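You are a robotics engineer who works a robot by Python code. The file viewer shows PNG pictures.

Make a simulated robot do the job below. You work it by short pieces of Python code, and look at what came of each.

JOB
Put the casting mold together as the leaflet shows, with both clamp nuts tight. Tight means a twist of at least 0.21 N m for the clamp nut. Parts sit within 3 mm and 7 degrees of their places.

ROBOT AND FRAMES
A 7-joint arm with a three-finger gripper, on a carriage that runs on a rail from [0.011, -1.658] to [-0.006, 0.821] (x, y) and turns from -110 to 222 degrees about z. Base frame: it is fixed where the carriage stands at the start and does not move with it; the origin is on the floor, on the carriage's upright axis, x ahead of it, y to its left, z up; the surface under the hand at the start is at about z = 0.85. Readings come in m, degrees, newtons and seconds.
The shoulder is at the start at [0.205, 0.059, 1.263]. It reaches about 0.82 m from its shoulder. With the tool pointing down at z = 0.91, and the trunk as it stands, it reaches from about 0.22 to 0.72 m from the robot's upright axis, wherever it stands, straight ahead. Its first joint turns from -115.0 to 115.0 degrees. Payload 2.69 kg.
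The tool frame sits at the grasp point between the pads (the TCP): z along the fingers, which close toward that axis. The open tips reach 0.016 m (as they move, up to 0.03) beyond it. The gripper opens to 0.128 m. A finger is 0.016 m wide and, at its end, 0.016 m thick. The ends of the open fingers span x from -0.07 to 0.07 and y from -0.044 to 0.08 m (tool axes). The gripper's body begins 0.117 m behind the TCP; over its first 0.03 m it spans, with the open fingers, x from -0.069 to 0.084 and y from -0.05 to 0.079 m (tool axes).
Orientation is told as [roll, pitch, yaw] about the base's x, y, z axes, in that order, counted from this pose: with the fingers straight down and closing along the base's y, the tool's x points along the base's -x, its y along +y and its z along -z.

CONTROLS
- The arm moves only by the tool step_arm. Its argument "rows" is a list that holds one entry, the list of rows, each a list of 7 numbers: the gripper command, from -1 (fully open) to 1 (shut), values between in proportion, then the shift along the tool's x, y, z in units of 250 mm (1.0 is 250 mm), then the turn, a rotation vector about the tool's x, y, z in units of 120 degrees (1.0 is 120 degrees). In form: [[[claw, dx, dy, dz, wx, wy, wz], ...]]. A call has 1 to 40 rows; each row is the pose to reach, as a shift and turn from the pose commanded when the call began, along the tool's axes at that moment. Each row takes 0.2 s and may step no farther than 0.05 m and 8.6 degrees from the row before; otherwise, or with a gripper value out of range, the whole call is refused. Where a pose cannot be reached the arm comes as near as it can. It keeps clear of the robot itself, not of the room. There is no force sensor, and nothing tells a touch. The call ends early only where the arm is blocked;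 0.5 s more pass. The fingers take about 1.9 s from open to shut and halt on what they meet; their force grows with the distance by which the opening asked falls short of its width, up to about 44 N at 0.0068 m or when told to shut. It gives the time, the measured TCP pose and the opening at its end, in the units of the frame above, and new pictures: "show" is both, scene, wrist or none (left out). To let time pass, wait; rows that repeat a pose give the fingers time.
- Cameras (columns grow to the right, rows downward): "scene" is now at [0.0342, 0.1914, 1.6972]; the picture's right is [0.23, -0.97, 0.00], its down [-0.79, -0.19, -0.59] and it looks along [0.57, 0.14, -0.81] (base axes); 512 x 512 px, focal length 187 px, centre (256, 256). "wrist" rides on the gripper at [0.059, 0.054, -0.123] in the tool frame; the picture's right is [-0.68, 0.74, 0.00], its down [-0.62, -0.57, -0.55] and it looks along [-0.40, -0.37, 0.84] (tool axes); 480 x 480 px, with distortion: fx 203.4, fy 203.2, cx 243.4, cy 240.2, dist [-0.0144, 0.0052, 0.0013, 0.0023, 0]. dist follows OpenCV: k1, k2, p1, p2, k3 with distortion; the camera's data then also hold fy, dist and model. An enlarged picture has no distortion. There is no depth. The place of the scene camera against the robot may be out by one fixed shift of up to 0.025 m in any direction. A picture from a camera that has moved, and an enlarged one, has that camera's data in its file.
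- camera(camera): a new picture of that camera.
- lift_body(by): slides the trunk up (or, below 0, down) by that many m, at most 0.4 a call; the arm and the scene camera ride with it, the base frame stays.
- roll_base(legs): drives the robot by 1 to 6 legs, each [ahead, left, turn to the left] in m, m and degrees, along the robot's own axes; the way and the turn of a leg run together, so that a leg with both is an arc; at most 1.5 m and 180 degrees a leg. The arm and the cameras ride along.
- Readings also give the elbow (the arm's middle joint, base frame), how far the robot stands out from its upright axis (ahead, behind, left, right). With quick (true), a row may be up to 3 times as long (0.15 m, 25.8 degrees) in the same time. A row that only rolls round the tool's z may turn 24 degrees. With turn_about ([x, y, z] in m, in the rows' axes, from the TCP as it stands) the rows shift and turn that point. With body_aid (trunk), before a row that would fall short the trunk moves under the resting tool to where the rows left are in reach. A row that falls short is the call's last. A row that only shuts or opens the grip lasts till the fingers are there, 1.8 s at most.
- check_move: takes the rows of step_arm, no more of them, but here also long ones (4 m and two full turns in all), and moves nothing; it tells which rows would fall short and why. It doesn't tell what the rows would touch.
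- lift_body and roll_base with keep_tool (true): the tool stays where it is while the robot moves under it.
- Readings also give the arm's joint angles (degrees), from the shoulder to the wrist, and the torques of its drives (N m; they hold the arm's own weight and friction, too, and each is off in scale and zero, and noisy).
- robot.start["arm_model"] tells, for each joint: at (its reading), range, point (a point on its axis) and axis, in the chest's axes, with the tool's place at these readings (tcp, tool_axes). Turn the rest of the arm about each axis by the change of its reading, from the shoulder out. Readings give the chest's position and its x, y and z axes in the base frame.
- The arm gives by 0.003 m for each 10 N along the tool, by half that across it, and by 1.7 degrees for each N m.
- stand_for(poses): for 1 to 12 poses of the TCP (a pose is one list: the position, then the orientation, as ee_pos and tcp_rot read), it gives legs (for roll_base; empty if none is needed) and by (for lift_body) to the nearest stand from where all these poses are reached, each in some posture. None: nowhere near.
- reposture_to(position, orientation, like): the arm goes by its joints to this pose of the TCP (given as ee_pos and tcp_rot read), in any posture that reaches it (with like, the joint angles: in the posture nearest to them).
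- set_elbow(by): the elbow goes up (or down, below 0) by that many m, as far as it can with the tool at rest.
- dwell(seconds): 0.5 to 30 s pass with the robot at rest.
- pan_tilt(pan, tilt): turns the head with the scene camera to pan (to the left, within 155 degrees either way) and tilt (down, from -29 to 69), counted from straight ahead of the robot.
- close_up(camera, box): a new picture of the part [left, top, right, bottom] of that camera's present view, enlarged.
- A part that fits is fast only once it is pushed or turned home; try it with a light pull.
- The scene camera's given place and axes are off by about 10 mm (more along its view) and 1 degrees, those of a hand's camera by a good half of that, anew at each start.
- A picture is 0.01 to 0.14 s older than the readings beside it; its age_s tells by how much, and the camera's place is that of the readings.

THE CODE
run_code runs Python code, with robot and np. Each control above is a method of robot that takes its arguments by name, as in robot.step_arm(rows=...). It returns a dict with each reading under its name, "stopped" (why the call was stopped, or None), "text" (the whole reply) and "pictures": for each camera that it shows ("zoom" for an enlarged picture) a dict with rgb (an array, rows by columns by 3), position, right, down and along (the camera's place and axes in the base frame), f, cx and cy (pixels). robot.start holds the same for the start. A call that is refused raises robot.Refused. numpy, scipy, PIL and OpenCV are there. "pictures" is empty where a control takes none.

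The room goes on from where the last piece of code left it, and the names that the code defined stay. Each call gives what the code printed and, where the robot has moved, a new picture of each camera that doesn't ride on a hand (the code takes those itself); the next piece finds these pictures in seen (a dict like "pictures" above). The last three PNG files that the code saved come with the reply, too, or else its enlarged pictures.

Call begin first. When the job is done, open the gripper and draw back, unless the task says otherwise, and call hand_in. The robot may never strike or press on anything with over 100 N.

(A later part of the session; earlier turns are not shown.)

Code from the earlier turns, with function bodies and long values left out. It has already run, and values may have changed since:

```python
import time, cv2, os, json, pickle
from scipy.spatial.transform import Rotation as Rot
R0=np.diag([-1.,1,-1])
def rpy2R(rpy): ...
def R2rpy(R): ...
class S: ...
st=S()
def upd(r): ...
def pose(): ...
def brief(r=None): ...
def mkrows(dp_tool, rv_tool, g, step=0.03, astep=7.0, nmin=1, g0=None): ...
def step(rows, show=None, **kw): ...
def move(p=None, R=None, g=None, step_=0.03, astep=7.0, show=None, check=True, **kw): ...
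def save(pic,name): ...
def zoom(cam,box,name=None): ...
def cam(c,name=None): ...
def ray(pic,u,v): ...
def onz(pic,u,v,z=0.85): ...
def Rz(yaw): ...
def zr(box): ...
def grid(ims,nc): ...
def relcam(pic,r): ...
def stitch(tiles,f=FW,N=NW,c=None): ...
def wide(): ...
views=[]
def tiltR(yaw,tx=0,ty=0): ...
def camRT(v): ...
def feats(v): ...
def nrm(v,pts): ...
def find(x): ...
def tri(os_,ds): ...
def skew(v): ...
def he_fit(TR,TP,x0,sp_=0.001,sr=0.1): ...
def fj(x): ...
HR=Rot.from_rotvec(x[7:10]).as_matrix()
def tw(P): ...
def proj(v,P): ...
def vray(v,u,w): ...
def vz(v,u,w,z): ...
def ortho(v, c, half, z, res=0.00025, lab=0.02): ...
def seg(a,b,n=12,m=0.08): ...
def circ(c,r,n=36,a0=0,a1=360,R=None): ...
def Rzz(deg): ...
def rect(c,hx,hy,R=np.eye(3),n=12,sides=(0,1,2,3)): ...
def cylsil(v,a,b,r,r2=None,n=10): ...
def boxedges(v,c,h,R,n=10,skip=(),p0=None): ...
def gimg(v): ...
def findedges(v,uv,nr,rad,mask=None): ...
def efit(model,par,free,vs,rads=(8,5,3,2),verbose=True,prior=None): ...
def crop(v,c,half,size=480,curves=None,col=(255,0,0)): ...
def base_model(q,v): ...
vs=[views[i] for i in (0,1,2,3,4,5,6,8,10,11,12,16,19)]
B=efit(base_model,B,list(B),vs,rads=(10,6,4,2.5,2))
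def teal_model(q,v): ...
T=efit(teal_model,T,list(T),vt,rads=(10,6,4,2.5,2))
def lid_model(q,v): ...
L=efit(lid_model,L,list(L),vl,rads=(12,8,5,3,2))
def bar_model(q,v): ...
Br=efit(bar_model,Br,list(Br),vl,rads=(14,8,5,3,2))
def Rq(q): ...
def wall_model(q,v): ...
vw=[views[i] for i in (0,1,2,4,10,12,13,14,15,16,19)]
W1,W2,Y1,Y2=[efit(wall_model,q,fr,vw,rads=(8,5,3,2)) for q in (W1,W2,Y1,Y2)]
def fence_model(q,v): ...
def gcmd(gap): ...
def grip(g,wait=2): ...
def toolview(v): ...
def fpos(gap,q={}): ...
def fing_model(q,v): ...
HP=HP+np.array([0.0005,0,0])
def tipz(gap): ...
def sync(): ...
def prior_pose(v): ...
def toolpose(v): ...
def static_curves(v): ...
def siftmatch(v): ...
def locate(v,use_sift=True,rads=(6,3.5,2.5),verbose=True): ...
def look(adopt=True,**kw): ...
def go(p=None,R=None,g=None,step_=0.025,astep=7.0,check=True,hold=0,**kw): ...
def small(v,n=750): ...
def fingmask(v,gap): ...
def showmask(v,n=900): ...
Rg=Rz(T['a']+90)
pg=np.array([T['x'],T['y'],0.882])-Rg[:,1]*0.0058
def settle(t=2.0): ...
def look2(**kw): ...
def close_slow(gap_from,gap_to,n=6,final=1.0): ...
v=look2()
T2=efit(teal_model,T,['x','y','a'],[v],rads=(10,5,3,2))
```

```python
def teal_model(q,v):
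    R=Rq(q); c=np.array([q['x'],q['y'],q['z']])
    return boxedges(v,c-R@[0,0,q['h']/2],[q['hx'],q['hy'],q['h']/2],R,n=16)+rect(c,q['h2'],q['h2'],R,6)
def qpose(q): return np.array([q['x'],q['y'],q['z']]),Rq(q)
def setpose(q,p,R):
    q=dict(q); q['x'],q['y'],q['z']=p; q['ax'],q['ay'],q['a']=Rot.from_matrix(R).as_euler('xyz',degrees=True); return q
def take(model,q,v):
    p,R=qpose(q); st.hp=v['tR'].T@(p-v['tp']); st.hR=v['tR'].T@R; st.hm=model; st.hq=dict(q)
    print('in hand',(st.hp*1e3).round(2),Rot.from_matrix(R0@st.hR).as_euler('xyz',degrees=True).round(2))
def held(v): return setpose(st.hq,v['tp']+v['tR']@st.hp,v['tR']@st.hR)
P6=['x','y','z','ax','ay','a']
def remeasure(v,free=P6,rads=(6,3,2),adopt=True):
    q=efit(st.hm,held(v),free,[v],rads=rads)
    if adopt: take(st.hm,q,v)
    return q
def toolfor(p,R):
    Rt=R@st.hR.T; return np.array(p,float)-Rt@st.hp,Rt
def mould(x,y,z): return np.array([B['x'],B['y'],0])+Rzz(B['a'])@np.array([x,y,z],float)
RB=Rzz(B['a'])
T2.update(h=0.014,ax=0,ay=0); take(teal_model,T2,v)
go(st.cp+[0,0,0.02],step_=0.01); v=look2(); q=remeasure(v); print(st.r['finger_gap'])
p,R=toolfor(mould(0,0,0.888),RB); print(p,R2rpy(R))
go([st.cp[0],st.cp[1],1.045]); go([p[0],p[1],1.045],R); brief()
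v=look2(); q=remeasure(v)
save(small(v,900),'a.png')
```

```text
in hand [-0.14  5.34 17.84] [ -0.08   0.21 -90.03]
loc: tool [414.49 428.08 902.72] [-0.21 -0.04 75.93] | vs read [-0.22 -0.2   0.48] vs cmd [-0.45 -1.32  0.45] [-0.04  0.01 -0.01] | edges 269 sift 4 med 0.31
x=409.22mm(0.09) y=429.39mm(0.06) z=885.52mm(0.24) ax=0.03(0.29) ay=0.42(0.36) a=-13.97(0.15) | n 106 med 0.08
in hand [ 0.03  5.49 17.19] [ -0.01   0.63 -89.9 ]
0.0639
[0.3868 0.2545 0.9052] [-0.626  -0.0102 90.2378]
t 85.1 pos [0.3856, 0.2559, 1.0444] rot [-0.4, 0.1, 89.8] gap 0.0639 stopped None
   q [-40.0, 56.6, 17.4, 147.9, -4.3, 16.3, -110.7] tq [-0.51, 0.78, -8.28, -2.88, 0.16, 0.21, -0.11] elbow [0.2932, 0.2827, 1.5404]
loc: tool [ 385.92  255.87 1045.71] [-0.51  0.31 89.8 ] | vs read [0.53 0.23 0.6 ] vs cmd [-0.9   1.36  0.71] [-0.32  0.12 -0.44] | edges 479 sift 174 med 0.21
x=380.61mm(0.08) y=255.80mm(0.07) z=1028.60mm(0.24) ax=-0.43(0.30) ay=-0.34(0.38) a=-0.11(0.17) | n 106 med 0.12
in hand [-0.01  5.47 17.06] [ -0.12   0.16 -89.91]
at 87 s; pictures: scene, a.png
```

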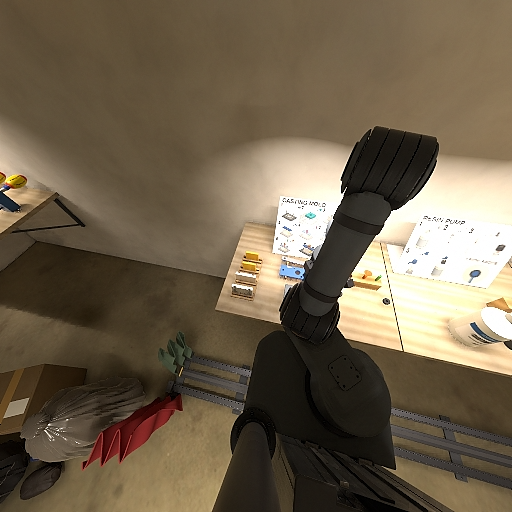

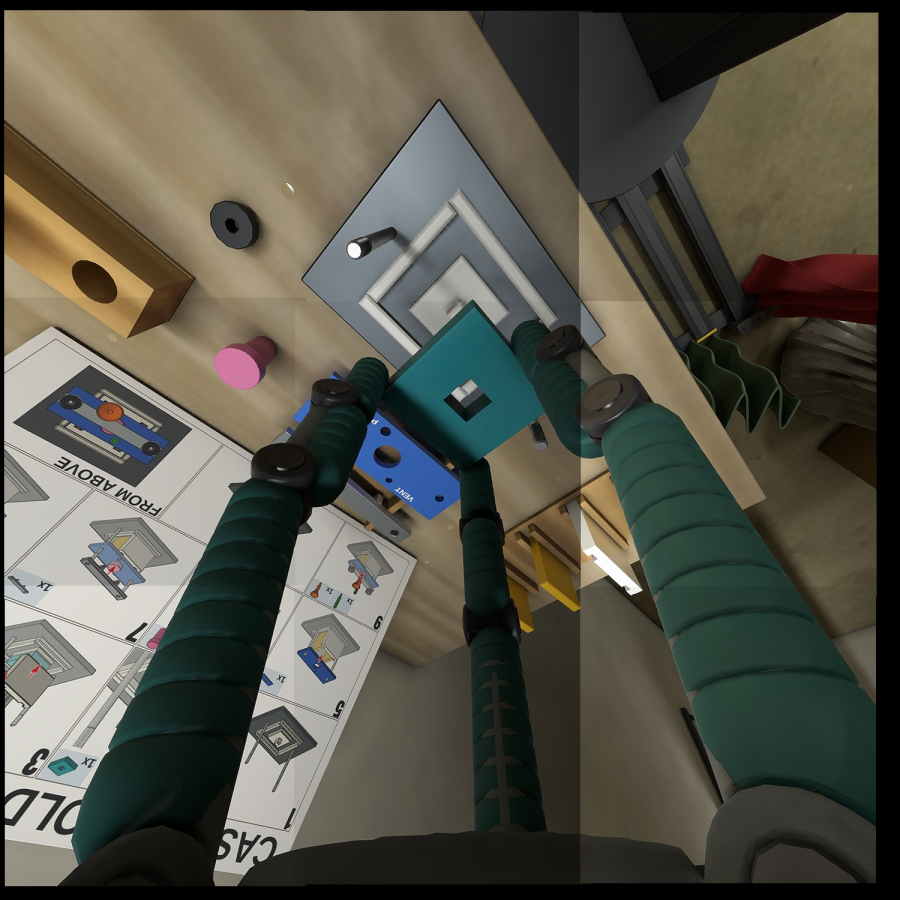

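```python
st.hp=np.array([-0.08,5.40,17.6])*1e-3; st.hR=R0@Rzz(-89.95)
def partmask(v,pts):
    uv=proj(v,pts); h=cv2.convexHull(np.clip(uv,-5000,5000).astype(np.int32)); m=np.full(v['rgb'].shape[:2],255,np.uint8); cv2.fillConvexPoly(m,h,0); return m
def align(p,R,n=3,tol=0.0002,atol=0.2,step_=0.01):
    for i in range(n):
        pt,Rt=toolfor(p,R); go(pt,Rt,step_=step_); v=look2(verbose=False)
        q=held(v); pp,RR=qpose(q); ep=pp-p; er=np.degrees(Rot.from_matrix(RR@R.T).as_rotvec())
        print('  part err mm',(ep*1e3).round(2),'deg',er.round(2),'| vs read',((v['tp']-v['tp0'])*1e3).round(1))
        if np.abs(ep[:2]).max()<tol and np.abs(er).max()<atol: break
    return v
go(*toolfor(mould(0,0,0.93),RB),step_=0.015); v=look2()
v=align(mould(0,0,0.905),RB); brief()
q=remeasure(v,adopt=False); print(mould(0,0,0.905))
def peg_model(q,v):
    return rect(mould(q['x'],q['y'],q['z']),q['h'],q['h'],RB,6)
Pg=efit(peg_model,dict(x=0,y=0,z=0.884,h=0.007),['x','y','z','h'],vs,rads=(4,3,2))
save(crop(v,mould(0,0,0.89),0.075,900,static_curves(v)+teal_model(q,v)+peg_model(Pg,v)),'a.png')
```

```text
loc: tool [387.9  253.91 945.08] [-0.17 -0.29 90.59] | vs read [1.38 0.55 0.04] vs cmd [ 0.98 -0.5  -2.52] [ 0.3  -0.17  0.3 ] | edges 472 sift 52 med 0.25
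  part err mm [-0.5   0.32  0.1 ] deg [ 0.15  0.3  -0.22] | vs read [ 0.1 -0.3  0. ]
  part err mm [-0.49  0.28 -0.08] deg [-0.19 -0.31  0.27] | vs read [ 0.6  0.8 -0.8]
  part err mm [ 0.74 -0.41  0.81] deg [ 0.18  0.29 -0.22] | vs read [-0.   0.2  0.9]
t 99.0 pos [0.3879, 0.2533, 0.9227] rot [0.3, -0.2, 90.1] gap 0.0639 stopped None
   q [-66.0, 88.0, 48.0, 128.3, -0.3, 4.7, -114.4] tq [-0.07, 0.11, -12.62, -1.68, 0.1, 0.19, -0.15] elbow [0.3427, 0.2726, 1.434]
x=382.27mm(0.09) y=253.98mm(0.08) z=906.16mm(0.26) ax=0.10(0.30) ay=0.62(0.41) a=0.11(0.15) | n 106 med 0.12
[0.3815 0.2545 0.905 ]
x=0.08mm(0.07) y=-0.08mm(0.08) z=886.06mm(0.20) h=6.64mm(0.05) | n 236 med 0.32
at 99 s; pictures: scene, a.png
```

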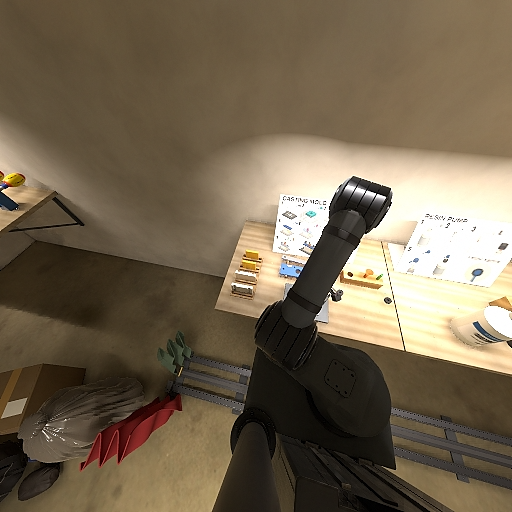

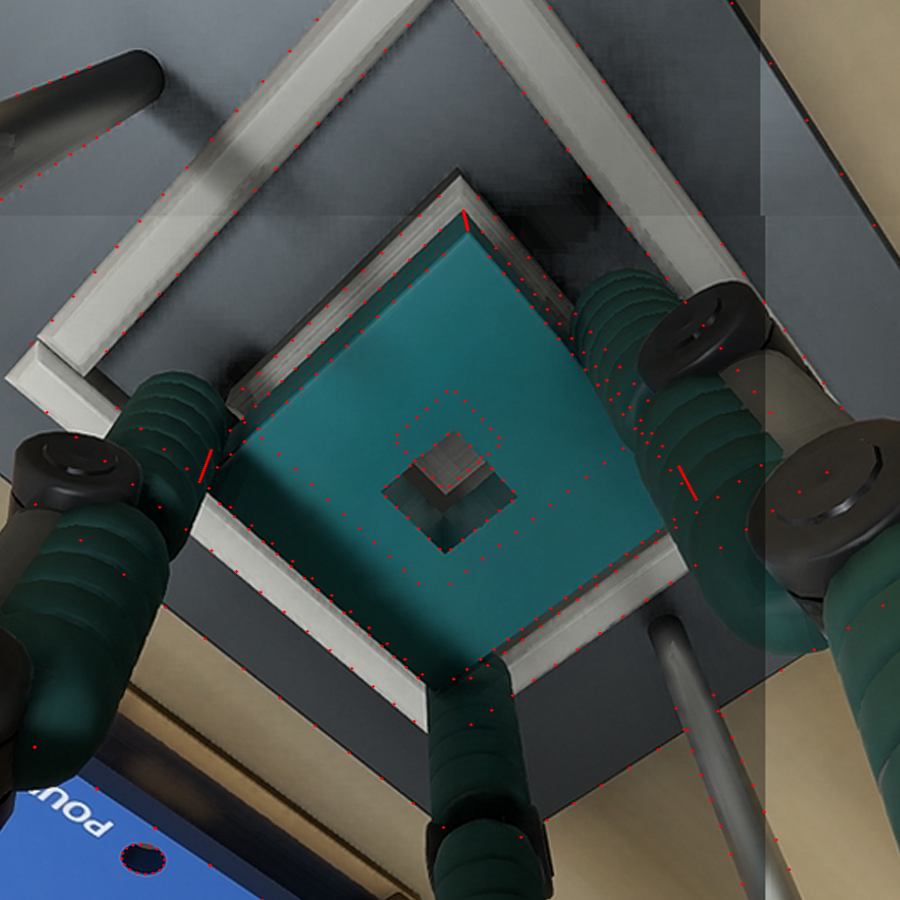

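```python
def perr(v,p,R,key):
    pp,RR=qpose(held(v)); key=np.array(key,float)
    return (pp+RR@key)-(p+R@key), np.degrees(Rot.from_matrix(RR@R.T).as_rotvec())
def align(p,R,key=(0,0,0),n=4,tol=0.00025,atol=0.45,step_=0.01,gain=0.8,ztol=0.001,rg=0.7,v=None):
    v=v or look2(verbose=False)
    for i in range(n+1):
        ep,er=perr(v,p,R,key)
        print('  part err mm',(ep*1e3).round(2),'deg',er.round(2),'| vs read',((v['tp']-v['tp0'])*1e3).round(1))
        rok=np.all(np.abs(er)<atol)
        if i==n or (np.abs(ep[:2]).max()<tol and abs(ep[2])<ztol and rok): break
        dR=Rot.from_rotvec(-np.radians(np.where(np.abs(er)<atol,0,er*np.where(np.abs(er)>1.5,1,rg)))).as_matrix()
        kt=st.hp+st.hR@np.array(key,float); Rn=dR@st.cR
        g_=np.where(np.abs(ep)>0.002,1,[gain,gain,1])
        go(st.cp+st.cR@kt-ep*g_-Rn@kt,Rn,step_=step_); v=look2(verbose=False)
    return v
v=align(mould(0,0,0.9035),RB,key=(0,0,-0.014),v=v)
def down(dz,step_=0.002,**kw):
    go(st.cp-[0,0,dz],step_=step_,**kw); v=look2(verbose=False,adopt=False)
    print('  down: tool vs cmd',((v['tp']-st.cp)*1e3).round(2),'tq',st.r['joint torques'],'gap',st.r['finger_gap']); return v
v=down(0.006); q=remeasure(v,adopt=False)
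save(crop(v,mould(0,0,0.89),0.06,700,teal_model(q,v)),'a.png')
```

```text
part err mm [ 0.67 -0.37  2.31] deg [ 0.18  0.29 -0.22] | vs read [-0.   0.2  0.9]
  part err mm [-0.31 -0.59  0.16] deg [ 0.19  0.29 -0.23] | vs read [ 0.7  0.7 -0.2]
  part err mm [0.49 0.62 0.03] deg [ 0.17  0.28 -0.23] | vs read [0.3 0.1 0.6]
  part err mm [-0.23 -0.58  0.92] deg [ 0.17  0.28 -0.23] | vs read [-0.1  0.4 -0. ]
  part err mm [-0.42  0.4  -0.23] deg [ 0.21  0.28 -0.23] | vs read [ 0.2  0.9 -0.2]
  down: tool vs cmd [0.64 0.01 0.2 ] tq [-0.02, -0.32, -12.69, -1.29, 0.15, 0.14, -0.13] gap 0.0636
x=381.83mm(0.09) y=254.71mm(0.09) z=897.94mm(0.29) ax=0.19(0.30) ay=0.84(0.45) a=0.12(0.15) | n 106 med 0.14
at 112 s; pictures: scene, a.png
```

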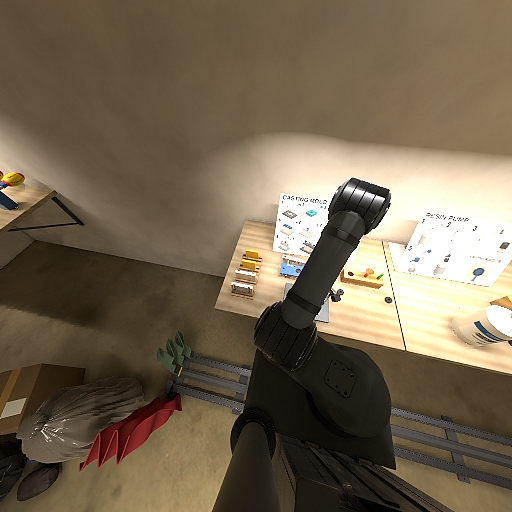

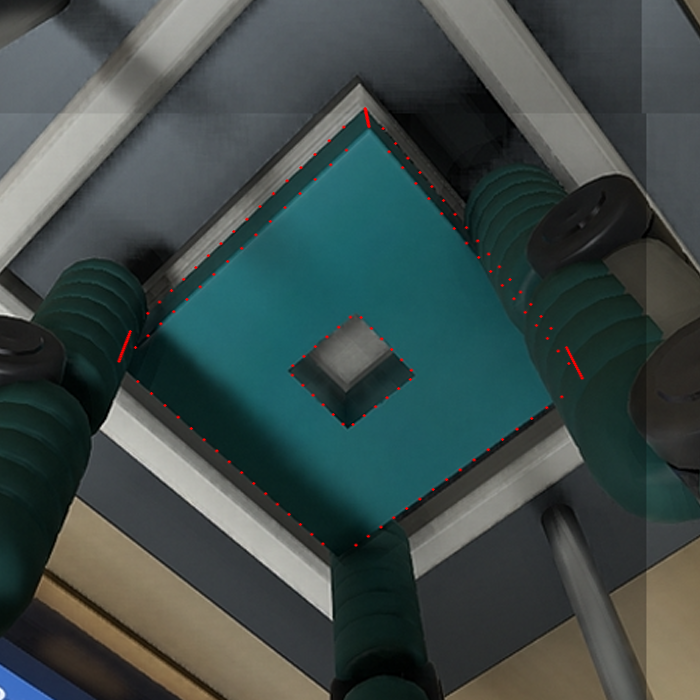

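```python
v=down(0.008); q=remeasure(v,adopt=False)
v=down(0.002); q=remeasure(v,adopt=False)
v=down(0.001); q=remeasure(v,adopt=False)
save(crop(v,mould(0,0,0.88),0.06,700,teal_model(q,v)),'a.png')
```

```text
down: tool vs cmd [ 0.52  0.02 -0.22] tq [-0.19, -0.48, -12.75, -1.34, 0.07, 0.18, -0.11] gap 0.0636
x=381.78mm(0.09) y=254.80mm(0.08) z=889.26mm(0.23) ax=0.20(0.30) ay=0.77(0.44) a=0.18(0.17) | n 106 med 0.16
  down: tool vs cmd [0.44 0.15 1.28] tq [-1.06, -1.01, -11.7, -0.67, 0.19, 0.49, -0.07] gap 0.0636
x=381.77mm(0.10) y=254.88mm(0.08) z=888.77mm(0.24) ax=0.07(0.30) ay=0.57(0.45) a=0.20(0.15) | n 107 med 0.17
  down: tool vs cmd [0.41 0.11 2.24] tq [-0.29, -0.49, -11.2, -0.63, 0.11, 0.27, -0.07] gap 0.0636
x=381.78mm(0.10) y=254.85mm(0.08) z=888.71mm(0.24) ax=0.07(0.31) ay=0.48(0.44) a=0.19(0.16) | n 107 med 0.15
at 120 s; pictures: scene, a.png
```

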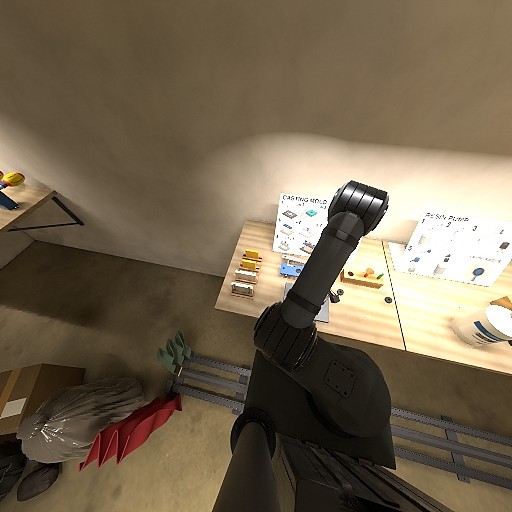

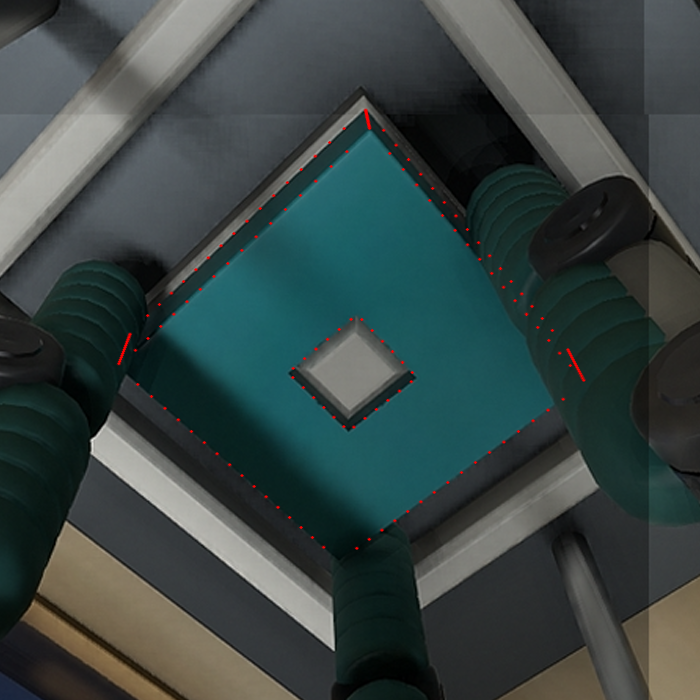

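```python
def open_slow(g0,g1,n=4):
    rows=[[gcmd(g),0,0,0,0,0,0] for g in np.linspace(g0,g1,n+1)]
    step(rows+[rows[-1]]*2); print('gap',st.r['finger_gap'])
go(st.cp+[0,0,0.002]); open_slow(0.060,0.078,5)
go(st.cp+[0,0,0.02],step_=0.01); go([st.cp[0],st.cp[1],1.04])
TM=setpose(T2,mould(0,0,0.8884),RB)
v=look2(); TM=efit(teal_model,TM,['x','y','a'],[v],rads=(5,3,2)); print(mould(0,0,0))
st.extra=[(lid_model,L),(bar_model,Br),(wall_model,W1),(wall_model,W2),(wall_model,Y1),(wall_model,Y2),(teal_model,TM)]
def wallgrip(q,yaw,depth=0.019):
    Rg=Rz(yaw); Rr=(2*q['hx']+0.016)/1.5
    return np.array([q['x'],q['y'],q['z']-depth+0.030])-Rg[:,1]*Rr/4,Rg
pg,Rg=wallgrip(W1,90+0.35)
grip(gcmd(0.042))
go([pg[0],pg[1],1.04],Rg); go(pg+[0,0,0.03],Rg); v=look2(); brief()
save(crop(v,[W1['x'],W1['y'],0.90],0.1,900,static_curves(v)),'a.png')
```

```text
gap 0.0785
loc: tool [ 386.24  254.2  1039.39] [ 0.16 -0.08 90.12] | vs read [-0.22  0.27  0.97] vs cmd [-0.42 -0.47 -0.61] [-0.13 -0.12  0.06] | edges 554 sift 163 med 0.22
x=381.38mm(0.08) y=254.79mm(0.07) a=1.05(0.23) | n 158 med 0.26
[0.3815 0.2545 0.    ]
loc: tool [370.98 544.24 966.86] [ 0.15 -0.07 90.11] | vs read [ 0.51 -0.12  0.27] vs cmd [ 1.1  -0.07 -0.05] [ 0.07  0.15 -0.23] | edges 245 sift 4 med 0.29
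t 134.6 pos [0.3703, 0.5442, 0.9664] rot [0.1, -0.1, 90.1] gap 0.0422 stopped None
   q [-90.8, 62.3, 44.6, 110.7, -6.9, 28.7, -69.6] tq [-0.38, 0.14, -14.13, -3.3, 0.08, 0.16, -0.15] elbow [0.257, 0.4815, 1.4464]
at 135 s; pictures: scene, a.png
```

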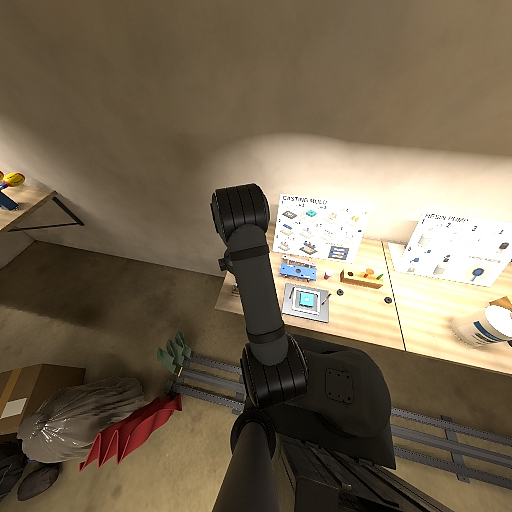

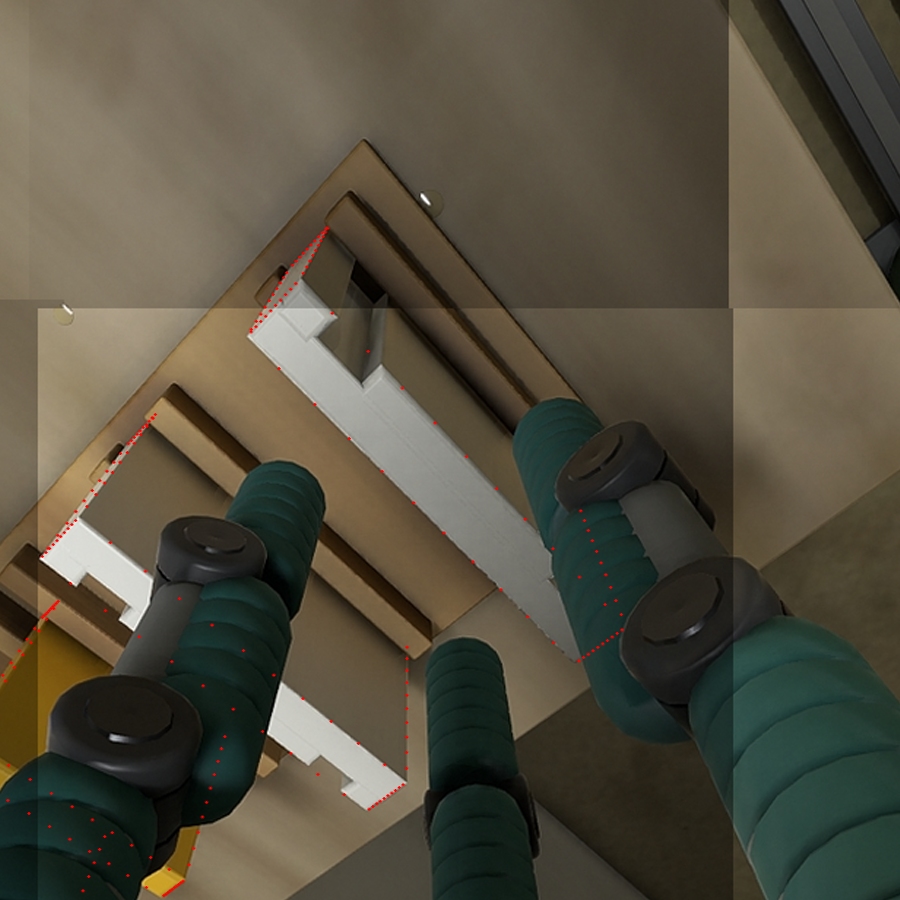

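```python
go(pg+[0,0,0.012],st.cR,step_=0.01); v=look2()
go(pg,st.cR,step_=0.006); v=look2()
q0=efit(wall_model,W1,['x','y','a'],[v],rads=(4,3,2))
st.extra=[e for e in st.extra if e[1] is not W1]
close_slow(0.042,0.018,6)
v=look2(); q=efit(wall_model,W1,['x','y','a','ay'],[v],rads=(8,4,3,2)); take(wall_model,q,v)
go(st.cp+[0,0,0.025],step_=0.005); v=look2(); brief()
st.hq.update(rack=0,h=0.072)
q=remeasure(v,['x','y','a','ay','h'],adopt=False)
save(crop(v,qpose(q)[0]-[0,0,0.02],0.075,900,wall_model(q,v)),'a.png')
```

```text
loc: tool [369.72 544.83 948.5 ] [ 0.17 -0.1  90.13] | vs read [ 0.8   0.02 -0.14] vs cmd [-0.16  0.52 -0.41] [0.03 0.02 0.02] | edges 216 sift 1 med 0.34
loc: tool [369.74 543.68 937.75] [ 0.16 -0.06 90.17] | vs read [ 0.83 -0.54  0.4 ] vs cmd [-0.14 -0.63  0.85] [-0.04 -0.02  0.04] | edges 183 sift 1 med 0.33
x=364.93mm(0.10) y=544.26mm(0.06) a=0.29(0.22) | n 57 med 0.2
gap 0.0235 -> 0.0235
loc: tool [368.38 543.52 937.63] [ 0.13 -0.07 90.73] | vs read [ 0.29 -0.03  0.82] vs cmd [-1.36 -0.16 -0.12] [ 0.01 -0.03  0.56] | edges 111 sift 0 med 0.31
x=363.56mm(0.22) y=544.06mm(0.07) a=0.53(0.39) ay=-0.62(0.69) | n 43 med 0.14
in hand [-0.58  4.78 11.73] [ -0.07  -0.75 -90.2 ]
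loc: tool [368.85 544.79 962.53] [ 0.07 -0.09 90.67] | vs read [0.36 1.67 0.17] vs cmd [ 0.48  1.27 -0.1 ] [ 0.02 -0.06 -0.06] | edges 171 sift 2 med 0.38
t 148.7 pos [0.3684, 0.5431, 0.9622] rot [0.1, 0.0, 90.7] gap 0.0235 stopped None
   q [-90.3, 61.5, 45.0, 111.5, -6.6, 27.2, -69.4] tq [-0.1, -0.34, -14.07, -3.51, 0.14, 0.21, -0.03] elbow [0.2601, 0.4842, 1.4406]
x=363.99mm(0.18) y=545.34mm(0.09) a=0.60(0.30) ay=-0.44(0.46) h=70.61mm(3.26) | n 51 med 0.15
at 149 s; pictures: scene, a.png
```

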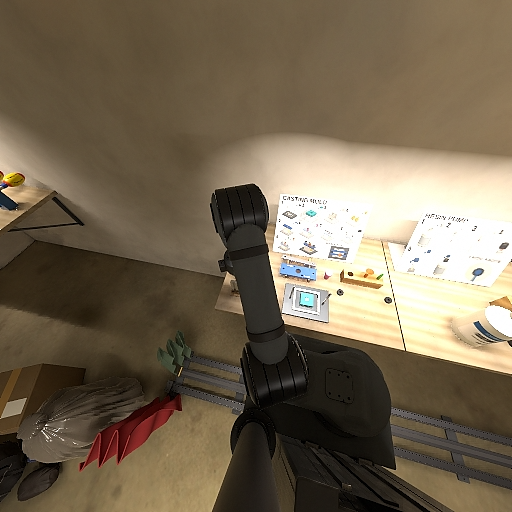

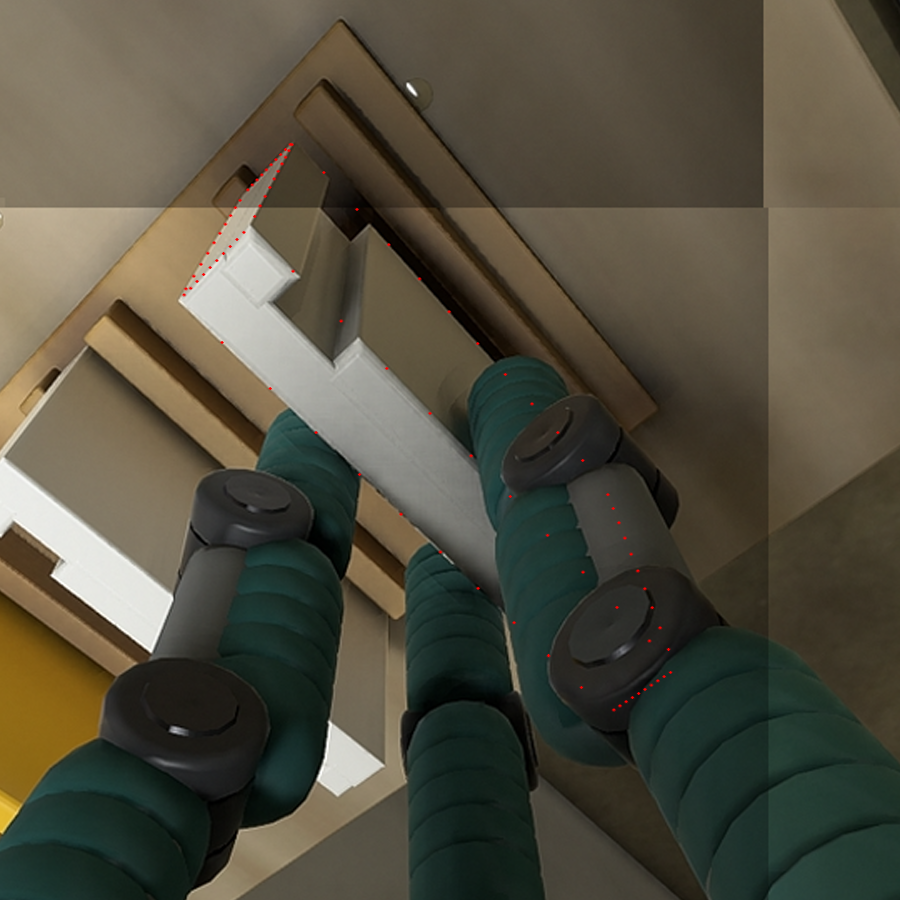

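```python
def plate_model(q,v):
    return boxedges(v,[q['x'],q['y'],(q['z']+0.8504)/2],[q['hx'],q['hy'],(q['z']-0.8504)/2],Rq(q),n=20)
Rk=efit(plate_model,dict(x=0.462,y=0.5445,z=0.854,a=0.35,hx=0.120,hy=0.055),['x','y','z','a','hx','hy'],vw+[v],rads=(8,5,3,2))
def rail_model(q,v):
    cs=[]
    for W in (W1,W2,Y1,Y2):
        for s in(1,-1):
            c=np.array([W['x'],W['y'],q['z']])+Rq(Rk)@[s*(W['hx']+q['d']),0,0]
            cs+=rect(c,q['hx'],q['hy'],Rq(Rk),8)
    return cs
Rl=efit(rail_model,dict(z=0.866,d=0.005,hx=0.0035,hy=0.048),['z','d','hx','hy'],vw,rads=(6,4,3,2))
save(grid([crop(views[i],[0.46,0.54,0.87],0.13,700,plate_model(Rk,views[i])+rail_model(Rl,views[i])) for i in (15,10)],2),'a.png')
go([st.cp[0],st.cp[1],1.085]); 
sc=cam('scene'); brief()
```

```text
x=462.25mm(0.04) y=544.52mm(0.05) z=856.04mm(0.12) a=0.47(0.02) hx=122.02mm(0.05) hy=54.56mm(0.05) | n 1096 med 0.33
z=869.81mm(0.06) d=4.93mm(0.03) hx=3.58mm(0.03) hy=49.67mm(0.03) | n 1683 med 0.33
t 150.3 pos [0.3679, 0.5452, 1.0844] rot [0.1, 0.0, 90.7] gap 0.0235 stopped None
   q [-87.1, 57.5, 25.6, 109.8, -13.5, 52.1, -75.2] tq [0.27, -0.1, -12.17, -4.86, 0.13, 0.29, -0.12] elbow [0.204, 0.4521, 1.505]
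at 150 s; pictures: scene, a.png
```

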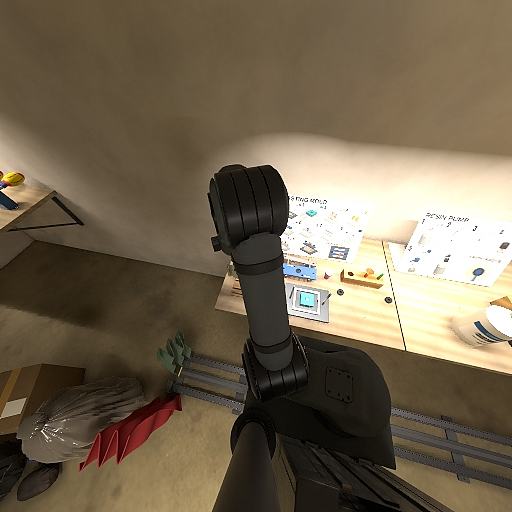

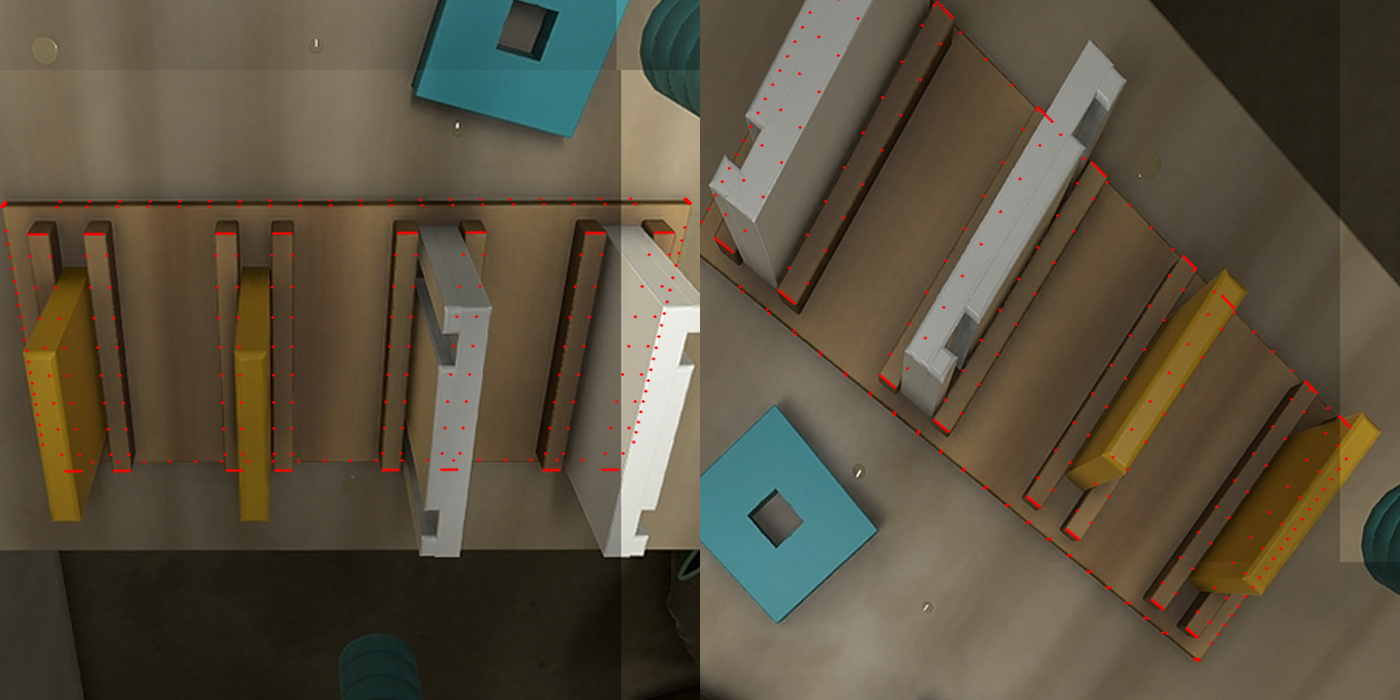

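```python
st.extra+=[(plate_model,Rk),(rail_model,Rl)]
def white_model(q,v):
    R=Rq(q); top=np.array([q['x'],q['y'],q['z']]); s=q['side']; hx,hy,h=q['hx'],q['hy'],q['h']; cl=R.T@(v['p']-top)
    Pt=lambda x,y,z: top+R@np.array([x,y,z])
    cs=boxedges(v,top-R@[0,0,h/2],[hx,hy,h/2],R,n=24,skip=[(1,s,1),(1,s,-1)])
    vis=1.0 if s*cl[0]>hx else np.nan
    for a,b in ((-hy,-0.039),(-0.028,0.028),(0.039,hy)):
        n=16 if b-a>0.02 else 6
        cs+=[seg(Pt(s*hx,a,0),Pt(s*hx,b,0),n,0.15),seg(Pt(s*hx,a,-h),Pt(s*hx,b,-h),n,0.15)*vis]
    for y in(-0.039,-0.028,0.028,0.039): cs.append(seg(Pt(s*hx,y,0),Pt(s*hx,y,-h),16)*vis)
    return cs
st.hm=white_model; st.hq.update(side=-1,h=0.0695,hx=0.00695,hy=0.048)
p,R=toolfor(mould(0.0354,0,0.9359),RB); print(p,R2rpy(R))
go([p[0],p[1],1.085],R); v=look2(); q=remeasure(v,['x','y','a','ay','ax'],adopt=False); take(st.hm,q,v)
go(*toolfor(mould(0.0354,0,0.9359+0.035),RB),step_=0.015); v=look2(); brief()
q=remeasure(v,['x','y','a','ay','ax'],adopt=False); take(st.hm,q,v)
save(crop(v,qpose(q)[0]-[0,0,0.03],0.085,1000,st.hm(q,v)),'a.png')
```

```text
[0.4219 0.2541 0.9476] [ 0.7496 -0.0728 90.5424]
loc: tool [ 421.06  254.75 1085.02] [ 0.91  0.15 90.29] | vs read [-0.43  0.81  0.72] vs cmd [-0.8   0.64  0.02] [-0.23  0.16 -0.26] | edges 603 sift 189 med 0.22
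x=415.81mm(0.15) y=255.16mm(0.06) a=0.18(0.18) ay=0.29(0.11) ax=-0.24(0.07) | n 150 med 0.16
in hand [-0.47  5.07 11.74] [ -0.08  -0.62 -90.11]
loc: tool [421.97 254.16 984.24] [ 0.45  0.02 90.25] | vs read [-0.21  0.83 -0.49] vs cmd [-0.15 -0.07  1.66] [-0.11 -0.17 -0.2 ] | edges 572 sift 118 med 0.29
t 158.9 pos [0.4216, 0.253, 0.9839] rot [0.4, 0.0, 90.3] gap 0.0235 stopped None
   q [-61.5, 80.6, 36.1, 124.8, -6.1, 22.6, -115.0] tq [-0.31, -0.23, -12.57, -3.12, 0.11, 0.24, -0.14] elbow [0.3198, 0.291, 1.473]
x=416.73mm(0.11) y=254.56mm(0.05) a=0.21(0.16) ay=-0.15(0.09) ax=-0.10(0.07) | n 150 med 0.16
in hand [-0.42  5.14 11.74] [ -0.07  -0.6  -90.04]
at 159 s; pictures: scene, a.png
```

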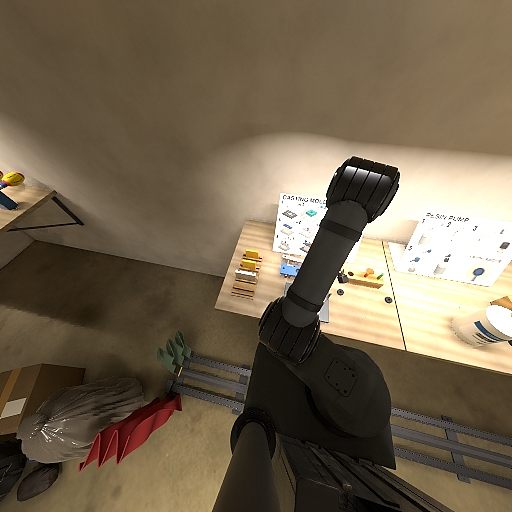

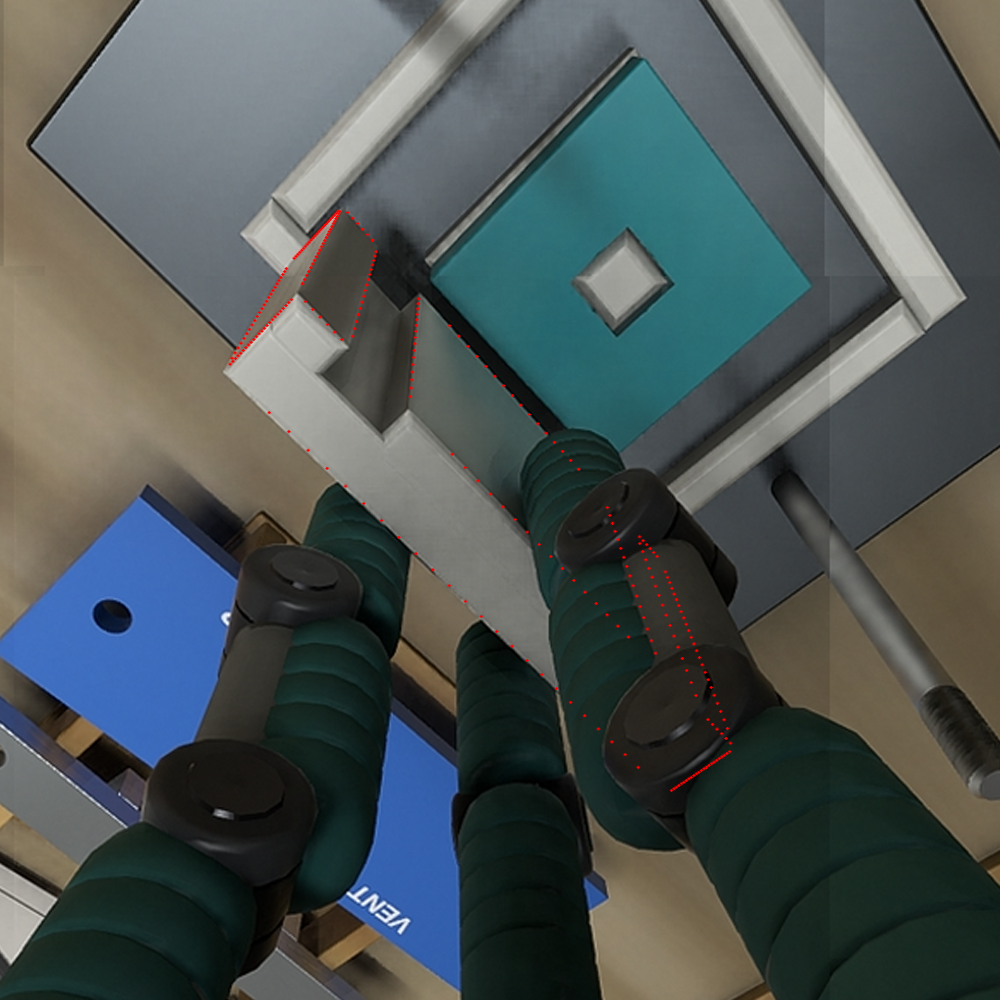

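```python
KEYW=(0,0,-0.0695)
v=align(mould(0.0356,0,0.9359+0.026),RB,key=KEYW,v=v,n=2,tol=0.0004,gain=0.7)
go(st.cp-[0,0,0.015],step_=0.003)
v=align(mould(0.0354,0,0.9359+0.011),RB,key=KEYW,n=3,tol=0.00035,gain=0.6)
q=remeasure(v,['x','y','a','ay','ax'],adopt=False)
save(crop(v,qpose(q)[0]-[0,0.02,0.06],0.06,900,st.hm(q,v)),'a.png')
```

```text
part err mm [-0.21 -0.23 10.64] deg [-0.1  -0.15 -0.13] | vs read [-0.2  0.8 -0.5]
  part err mm [ 0.07 -0.36  0.01] deg [-0.12 -0.13 -0.12] | vs read [ 0.1  0.1 -0.5]
  part err mm [ 0.49 -0.37 -0.76] deg [-0.1  -0.16 -0.12] | vs read [ 0.3  1.2 -0.6]
  part err mm [ 0.54 -0.38 -0.01] deg [-0.11 -0.15 -0.12] | vs read [ 0.1  0.1 -0.5]
  part err mm [ 0.    0.04 -0.53] deg [-0.1  -0.17 -0.13] | vs read [0.  0.7 0.2]
x=416.92mm(0.18) y=254.83mm(0.06) a=-0.04(0.23) ay=-0.26(0.14) ax=-0.07(0.07) | n 148 med 0.21
at 170 s; pictures: scene, a.png
```

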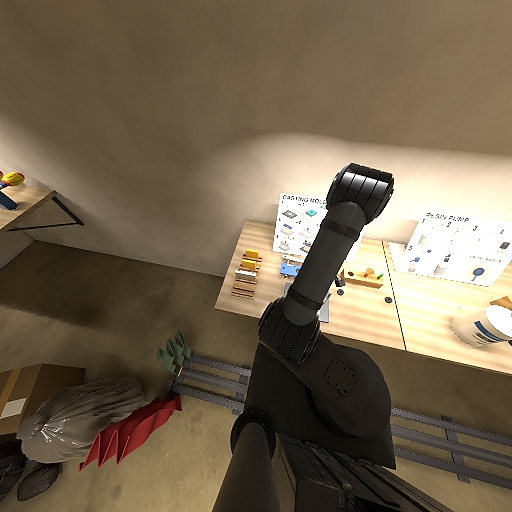

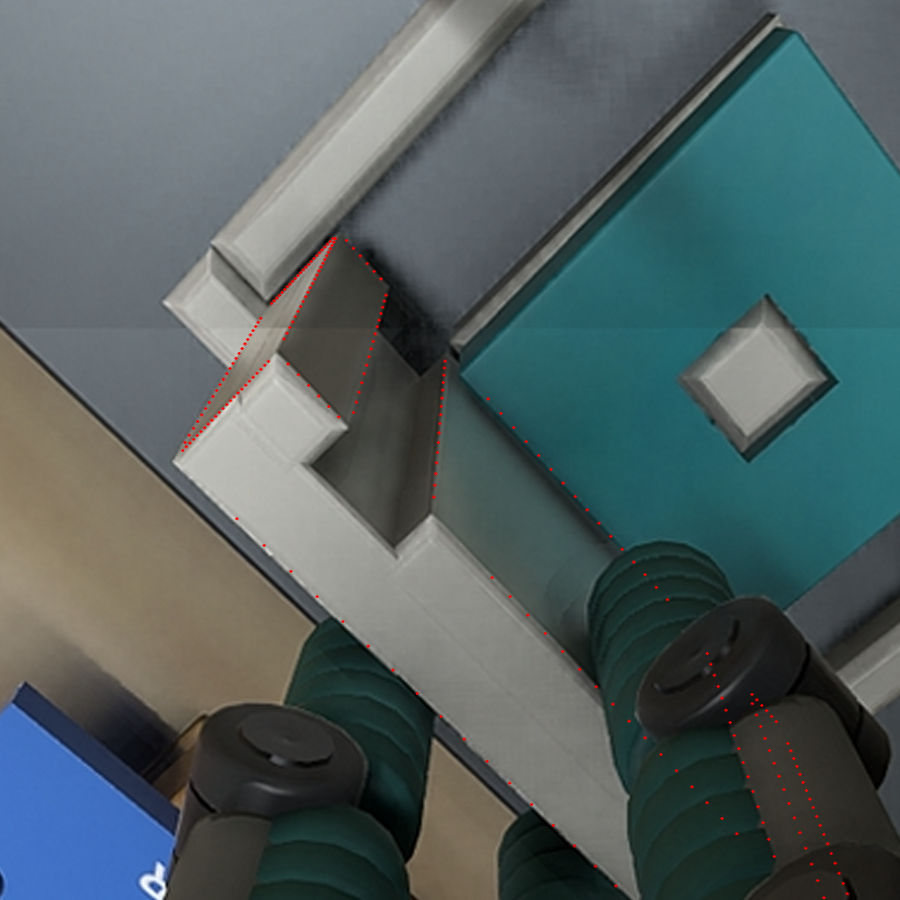

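```python
def down(dz,step_=0.002,free=None,**kw):
    go(st.cp-[0,0,dz],step_=step_,**kw); v=look2(verbose=False,adopt=False)
    pp,RR=qpose(held(v))
    print('  down: tool vs cmd',((v['tp']-st.cp)*1e3).round(2),'part(mould frame)',(RB.T@(pp-mould(0,0,0))*1e3).round(2),'tq',st.r['joint torques'],'gap',st.r['finger_gap']); return v
v=down(0.005)
if (v['tp']-st.cp)[2]<0.0015:
    v=down(0.005)
    if (v['tp']-st.cp)[2]<0.0015: v=down(0.002)
q=remeasure(v,['x','y','a','ay','ax'],adopt=False)
save(crop(v,qpose(q)[0]-[0,0.02,0.06],0.06,700,st.hm(q,v)),'a.png')
```

```text
down: tool vs cmd [0.12 0.8  0.78] part(mould frame) [ 35.32   0.96 942.15] tq [-0.12, -0.18, -12.81, -2.54, 0.1, 0.17, -0.08] gap 0.0235
  down: tool vs cmd [0.06 0.5  0.8 ] part(mould frame) [ 35.26   0.66 937.17] tq [-0.3, -0.26, -12.79, -2.35, 0.11, 0.21, -0.1] gap 0.0235
  down: tool vs cmd [0.07 0.5  0.55] part(mould frame) [ 35.28   0.65 934.91] tq [-0.3, -0.5, -12.73, -2.31, 0.14, 0.19, -0.12] gap 0.0235
x=416.89mm(0.21) y=255.36mm(0.06) a=0.11(0.28) ay=-0.16(0.13) ax=-0.11(0.07) | n 137 med 0.19
at 179 s; pictures: scene, a.png
```

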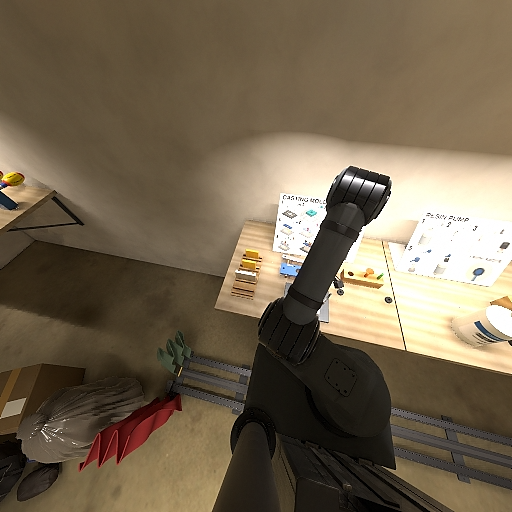

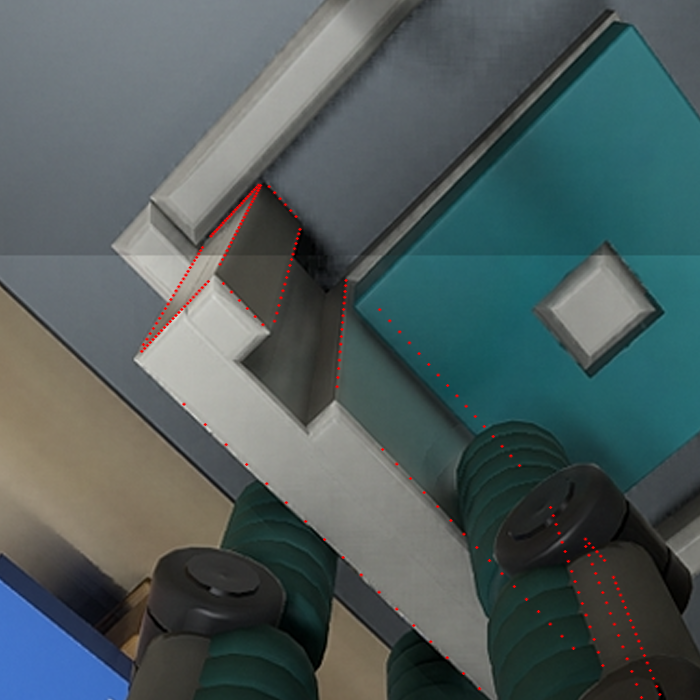

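```python
st_shift=np.array([0,-0.0005,0]); go(st.cp+st_shift-[0,0,0.001])
v=down(0.001)
for i in range(3):
    if (v['tp']-st.cp)[2]<0.0015: v=down(0.001)
save(crop(v,qpose(q)[0]-[0,0.02,0.06],0.06,500),'a.png')
```

```text
down: tool vs cmd [0.05 0.8  1.52] part(mould frame) [ 35.26   0.47 933.88] tq [-0.36, -0.39, -11.83, -2.33, 0.14, 0.19, -0.2] gap 0.0235
at 181 s; pictures: scene, a.png
```

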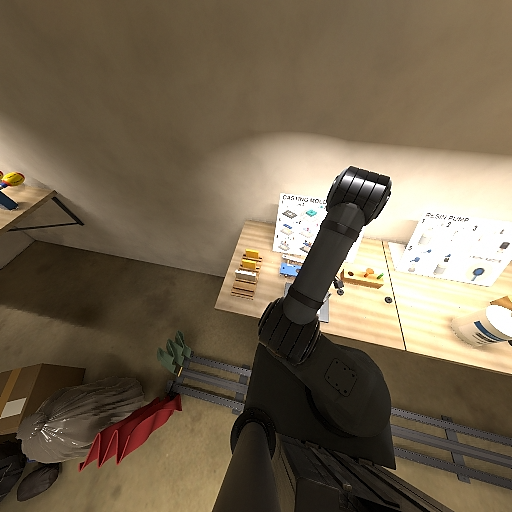

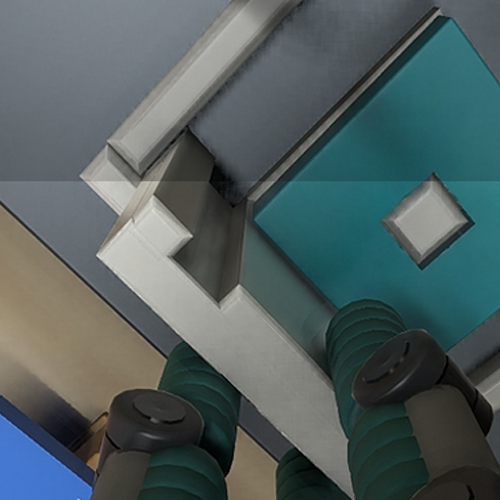

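```python
WA=held(v)
go(st.cp+[0,0,0.001]); settle(1); open_slow(0.018,0.042,10)
go(st.cp+[0,0,0.03],step_=0.005); v=look2()
WA=efit(white_model,WA,['x','y','a','ay'],[v],rads=(6,3,2)); print(RB.T@(qpose(WA)[0]-mould(0,0,0)))
im1=crop(v,qpose(WA)[0]-[0,0,0.03],0.085,700,white_model(WA,v))
st.extra.append((white_model,WA))
go([st.cp[0],st.cp[1],1.04])
pg,Rg=wallgrip(W2,90+0.35)
go([pg[0],pg[1],1.04],Rg); go(pg+[0,0,0.03],Rg); v=look2(); brief()
go(pg+[0,0,0.014],st.cR,step_=0.01); v=look2()
save(grid([im1,crop(v,[W2['x'],W2['y'],0.90],0.1,700,static_curves(v))],2),'a.png')
```

```text
gap 0.0418
loc: tool [421.5  253.71 975.27] [ 0.26 -0.08 90.36] | vs read [0.49 1.17 0.28] vs cmd [-0.46 -0.22  0.2 ] [ 0.11 -0.17  0.1 ] | edges 599 sift 111 med 0.3
x=416.77mm(0.06) y=255.01mm(0.04) a=0.33(0.13) ay=0.03(0.15) | n 155 med 0.13
[0.0353 0.0003 0.9339]
loc: tool [434.94 544.39 968.25] [ 0.26 -0.09 90.34] | vs read [ 0.51 -0.31  0.51] vs cmd [ 0.12 -0.06  1.26] [ 0.08  0.26 -0.01] | edges 499 sift 11 med 0.34
t 196.9 pos [0.4348, 0.5453, 0.9667] rot [0.2, 0.0, 90.3] gap 0.0418 stopped None
   q [-79.3, 52.8, 47.6, 101.1, -9.0, 36.5, -73.8] tq [-0.18, -0.22, -14.92, -4.04, 0.16, 0.18, -0.1] elbow [0.3004, 0.4762, 1.4271]
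loc: tool [434.59 545.5  950.21] [ 0.28 -0.08 90.34] | vs read [ 0.28  0.   -0.14] vs cmd [-0.23  1.05 -0.78] [-0.01  0.01 -0.01] | edges 471 sift 3 med 0.36
at 200 s; pictures: scene, a.png
```

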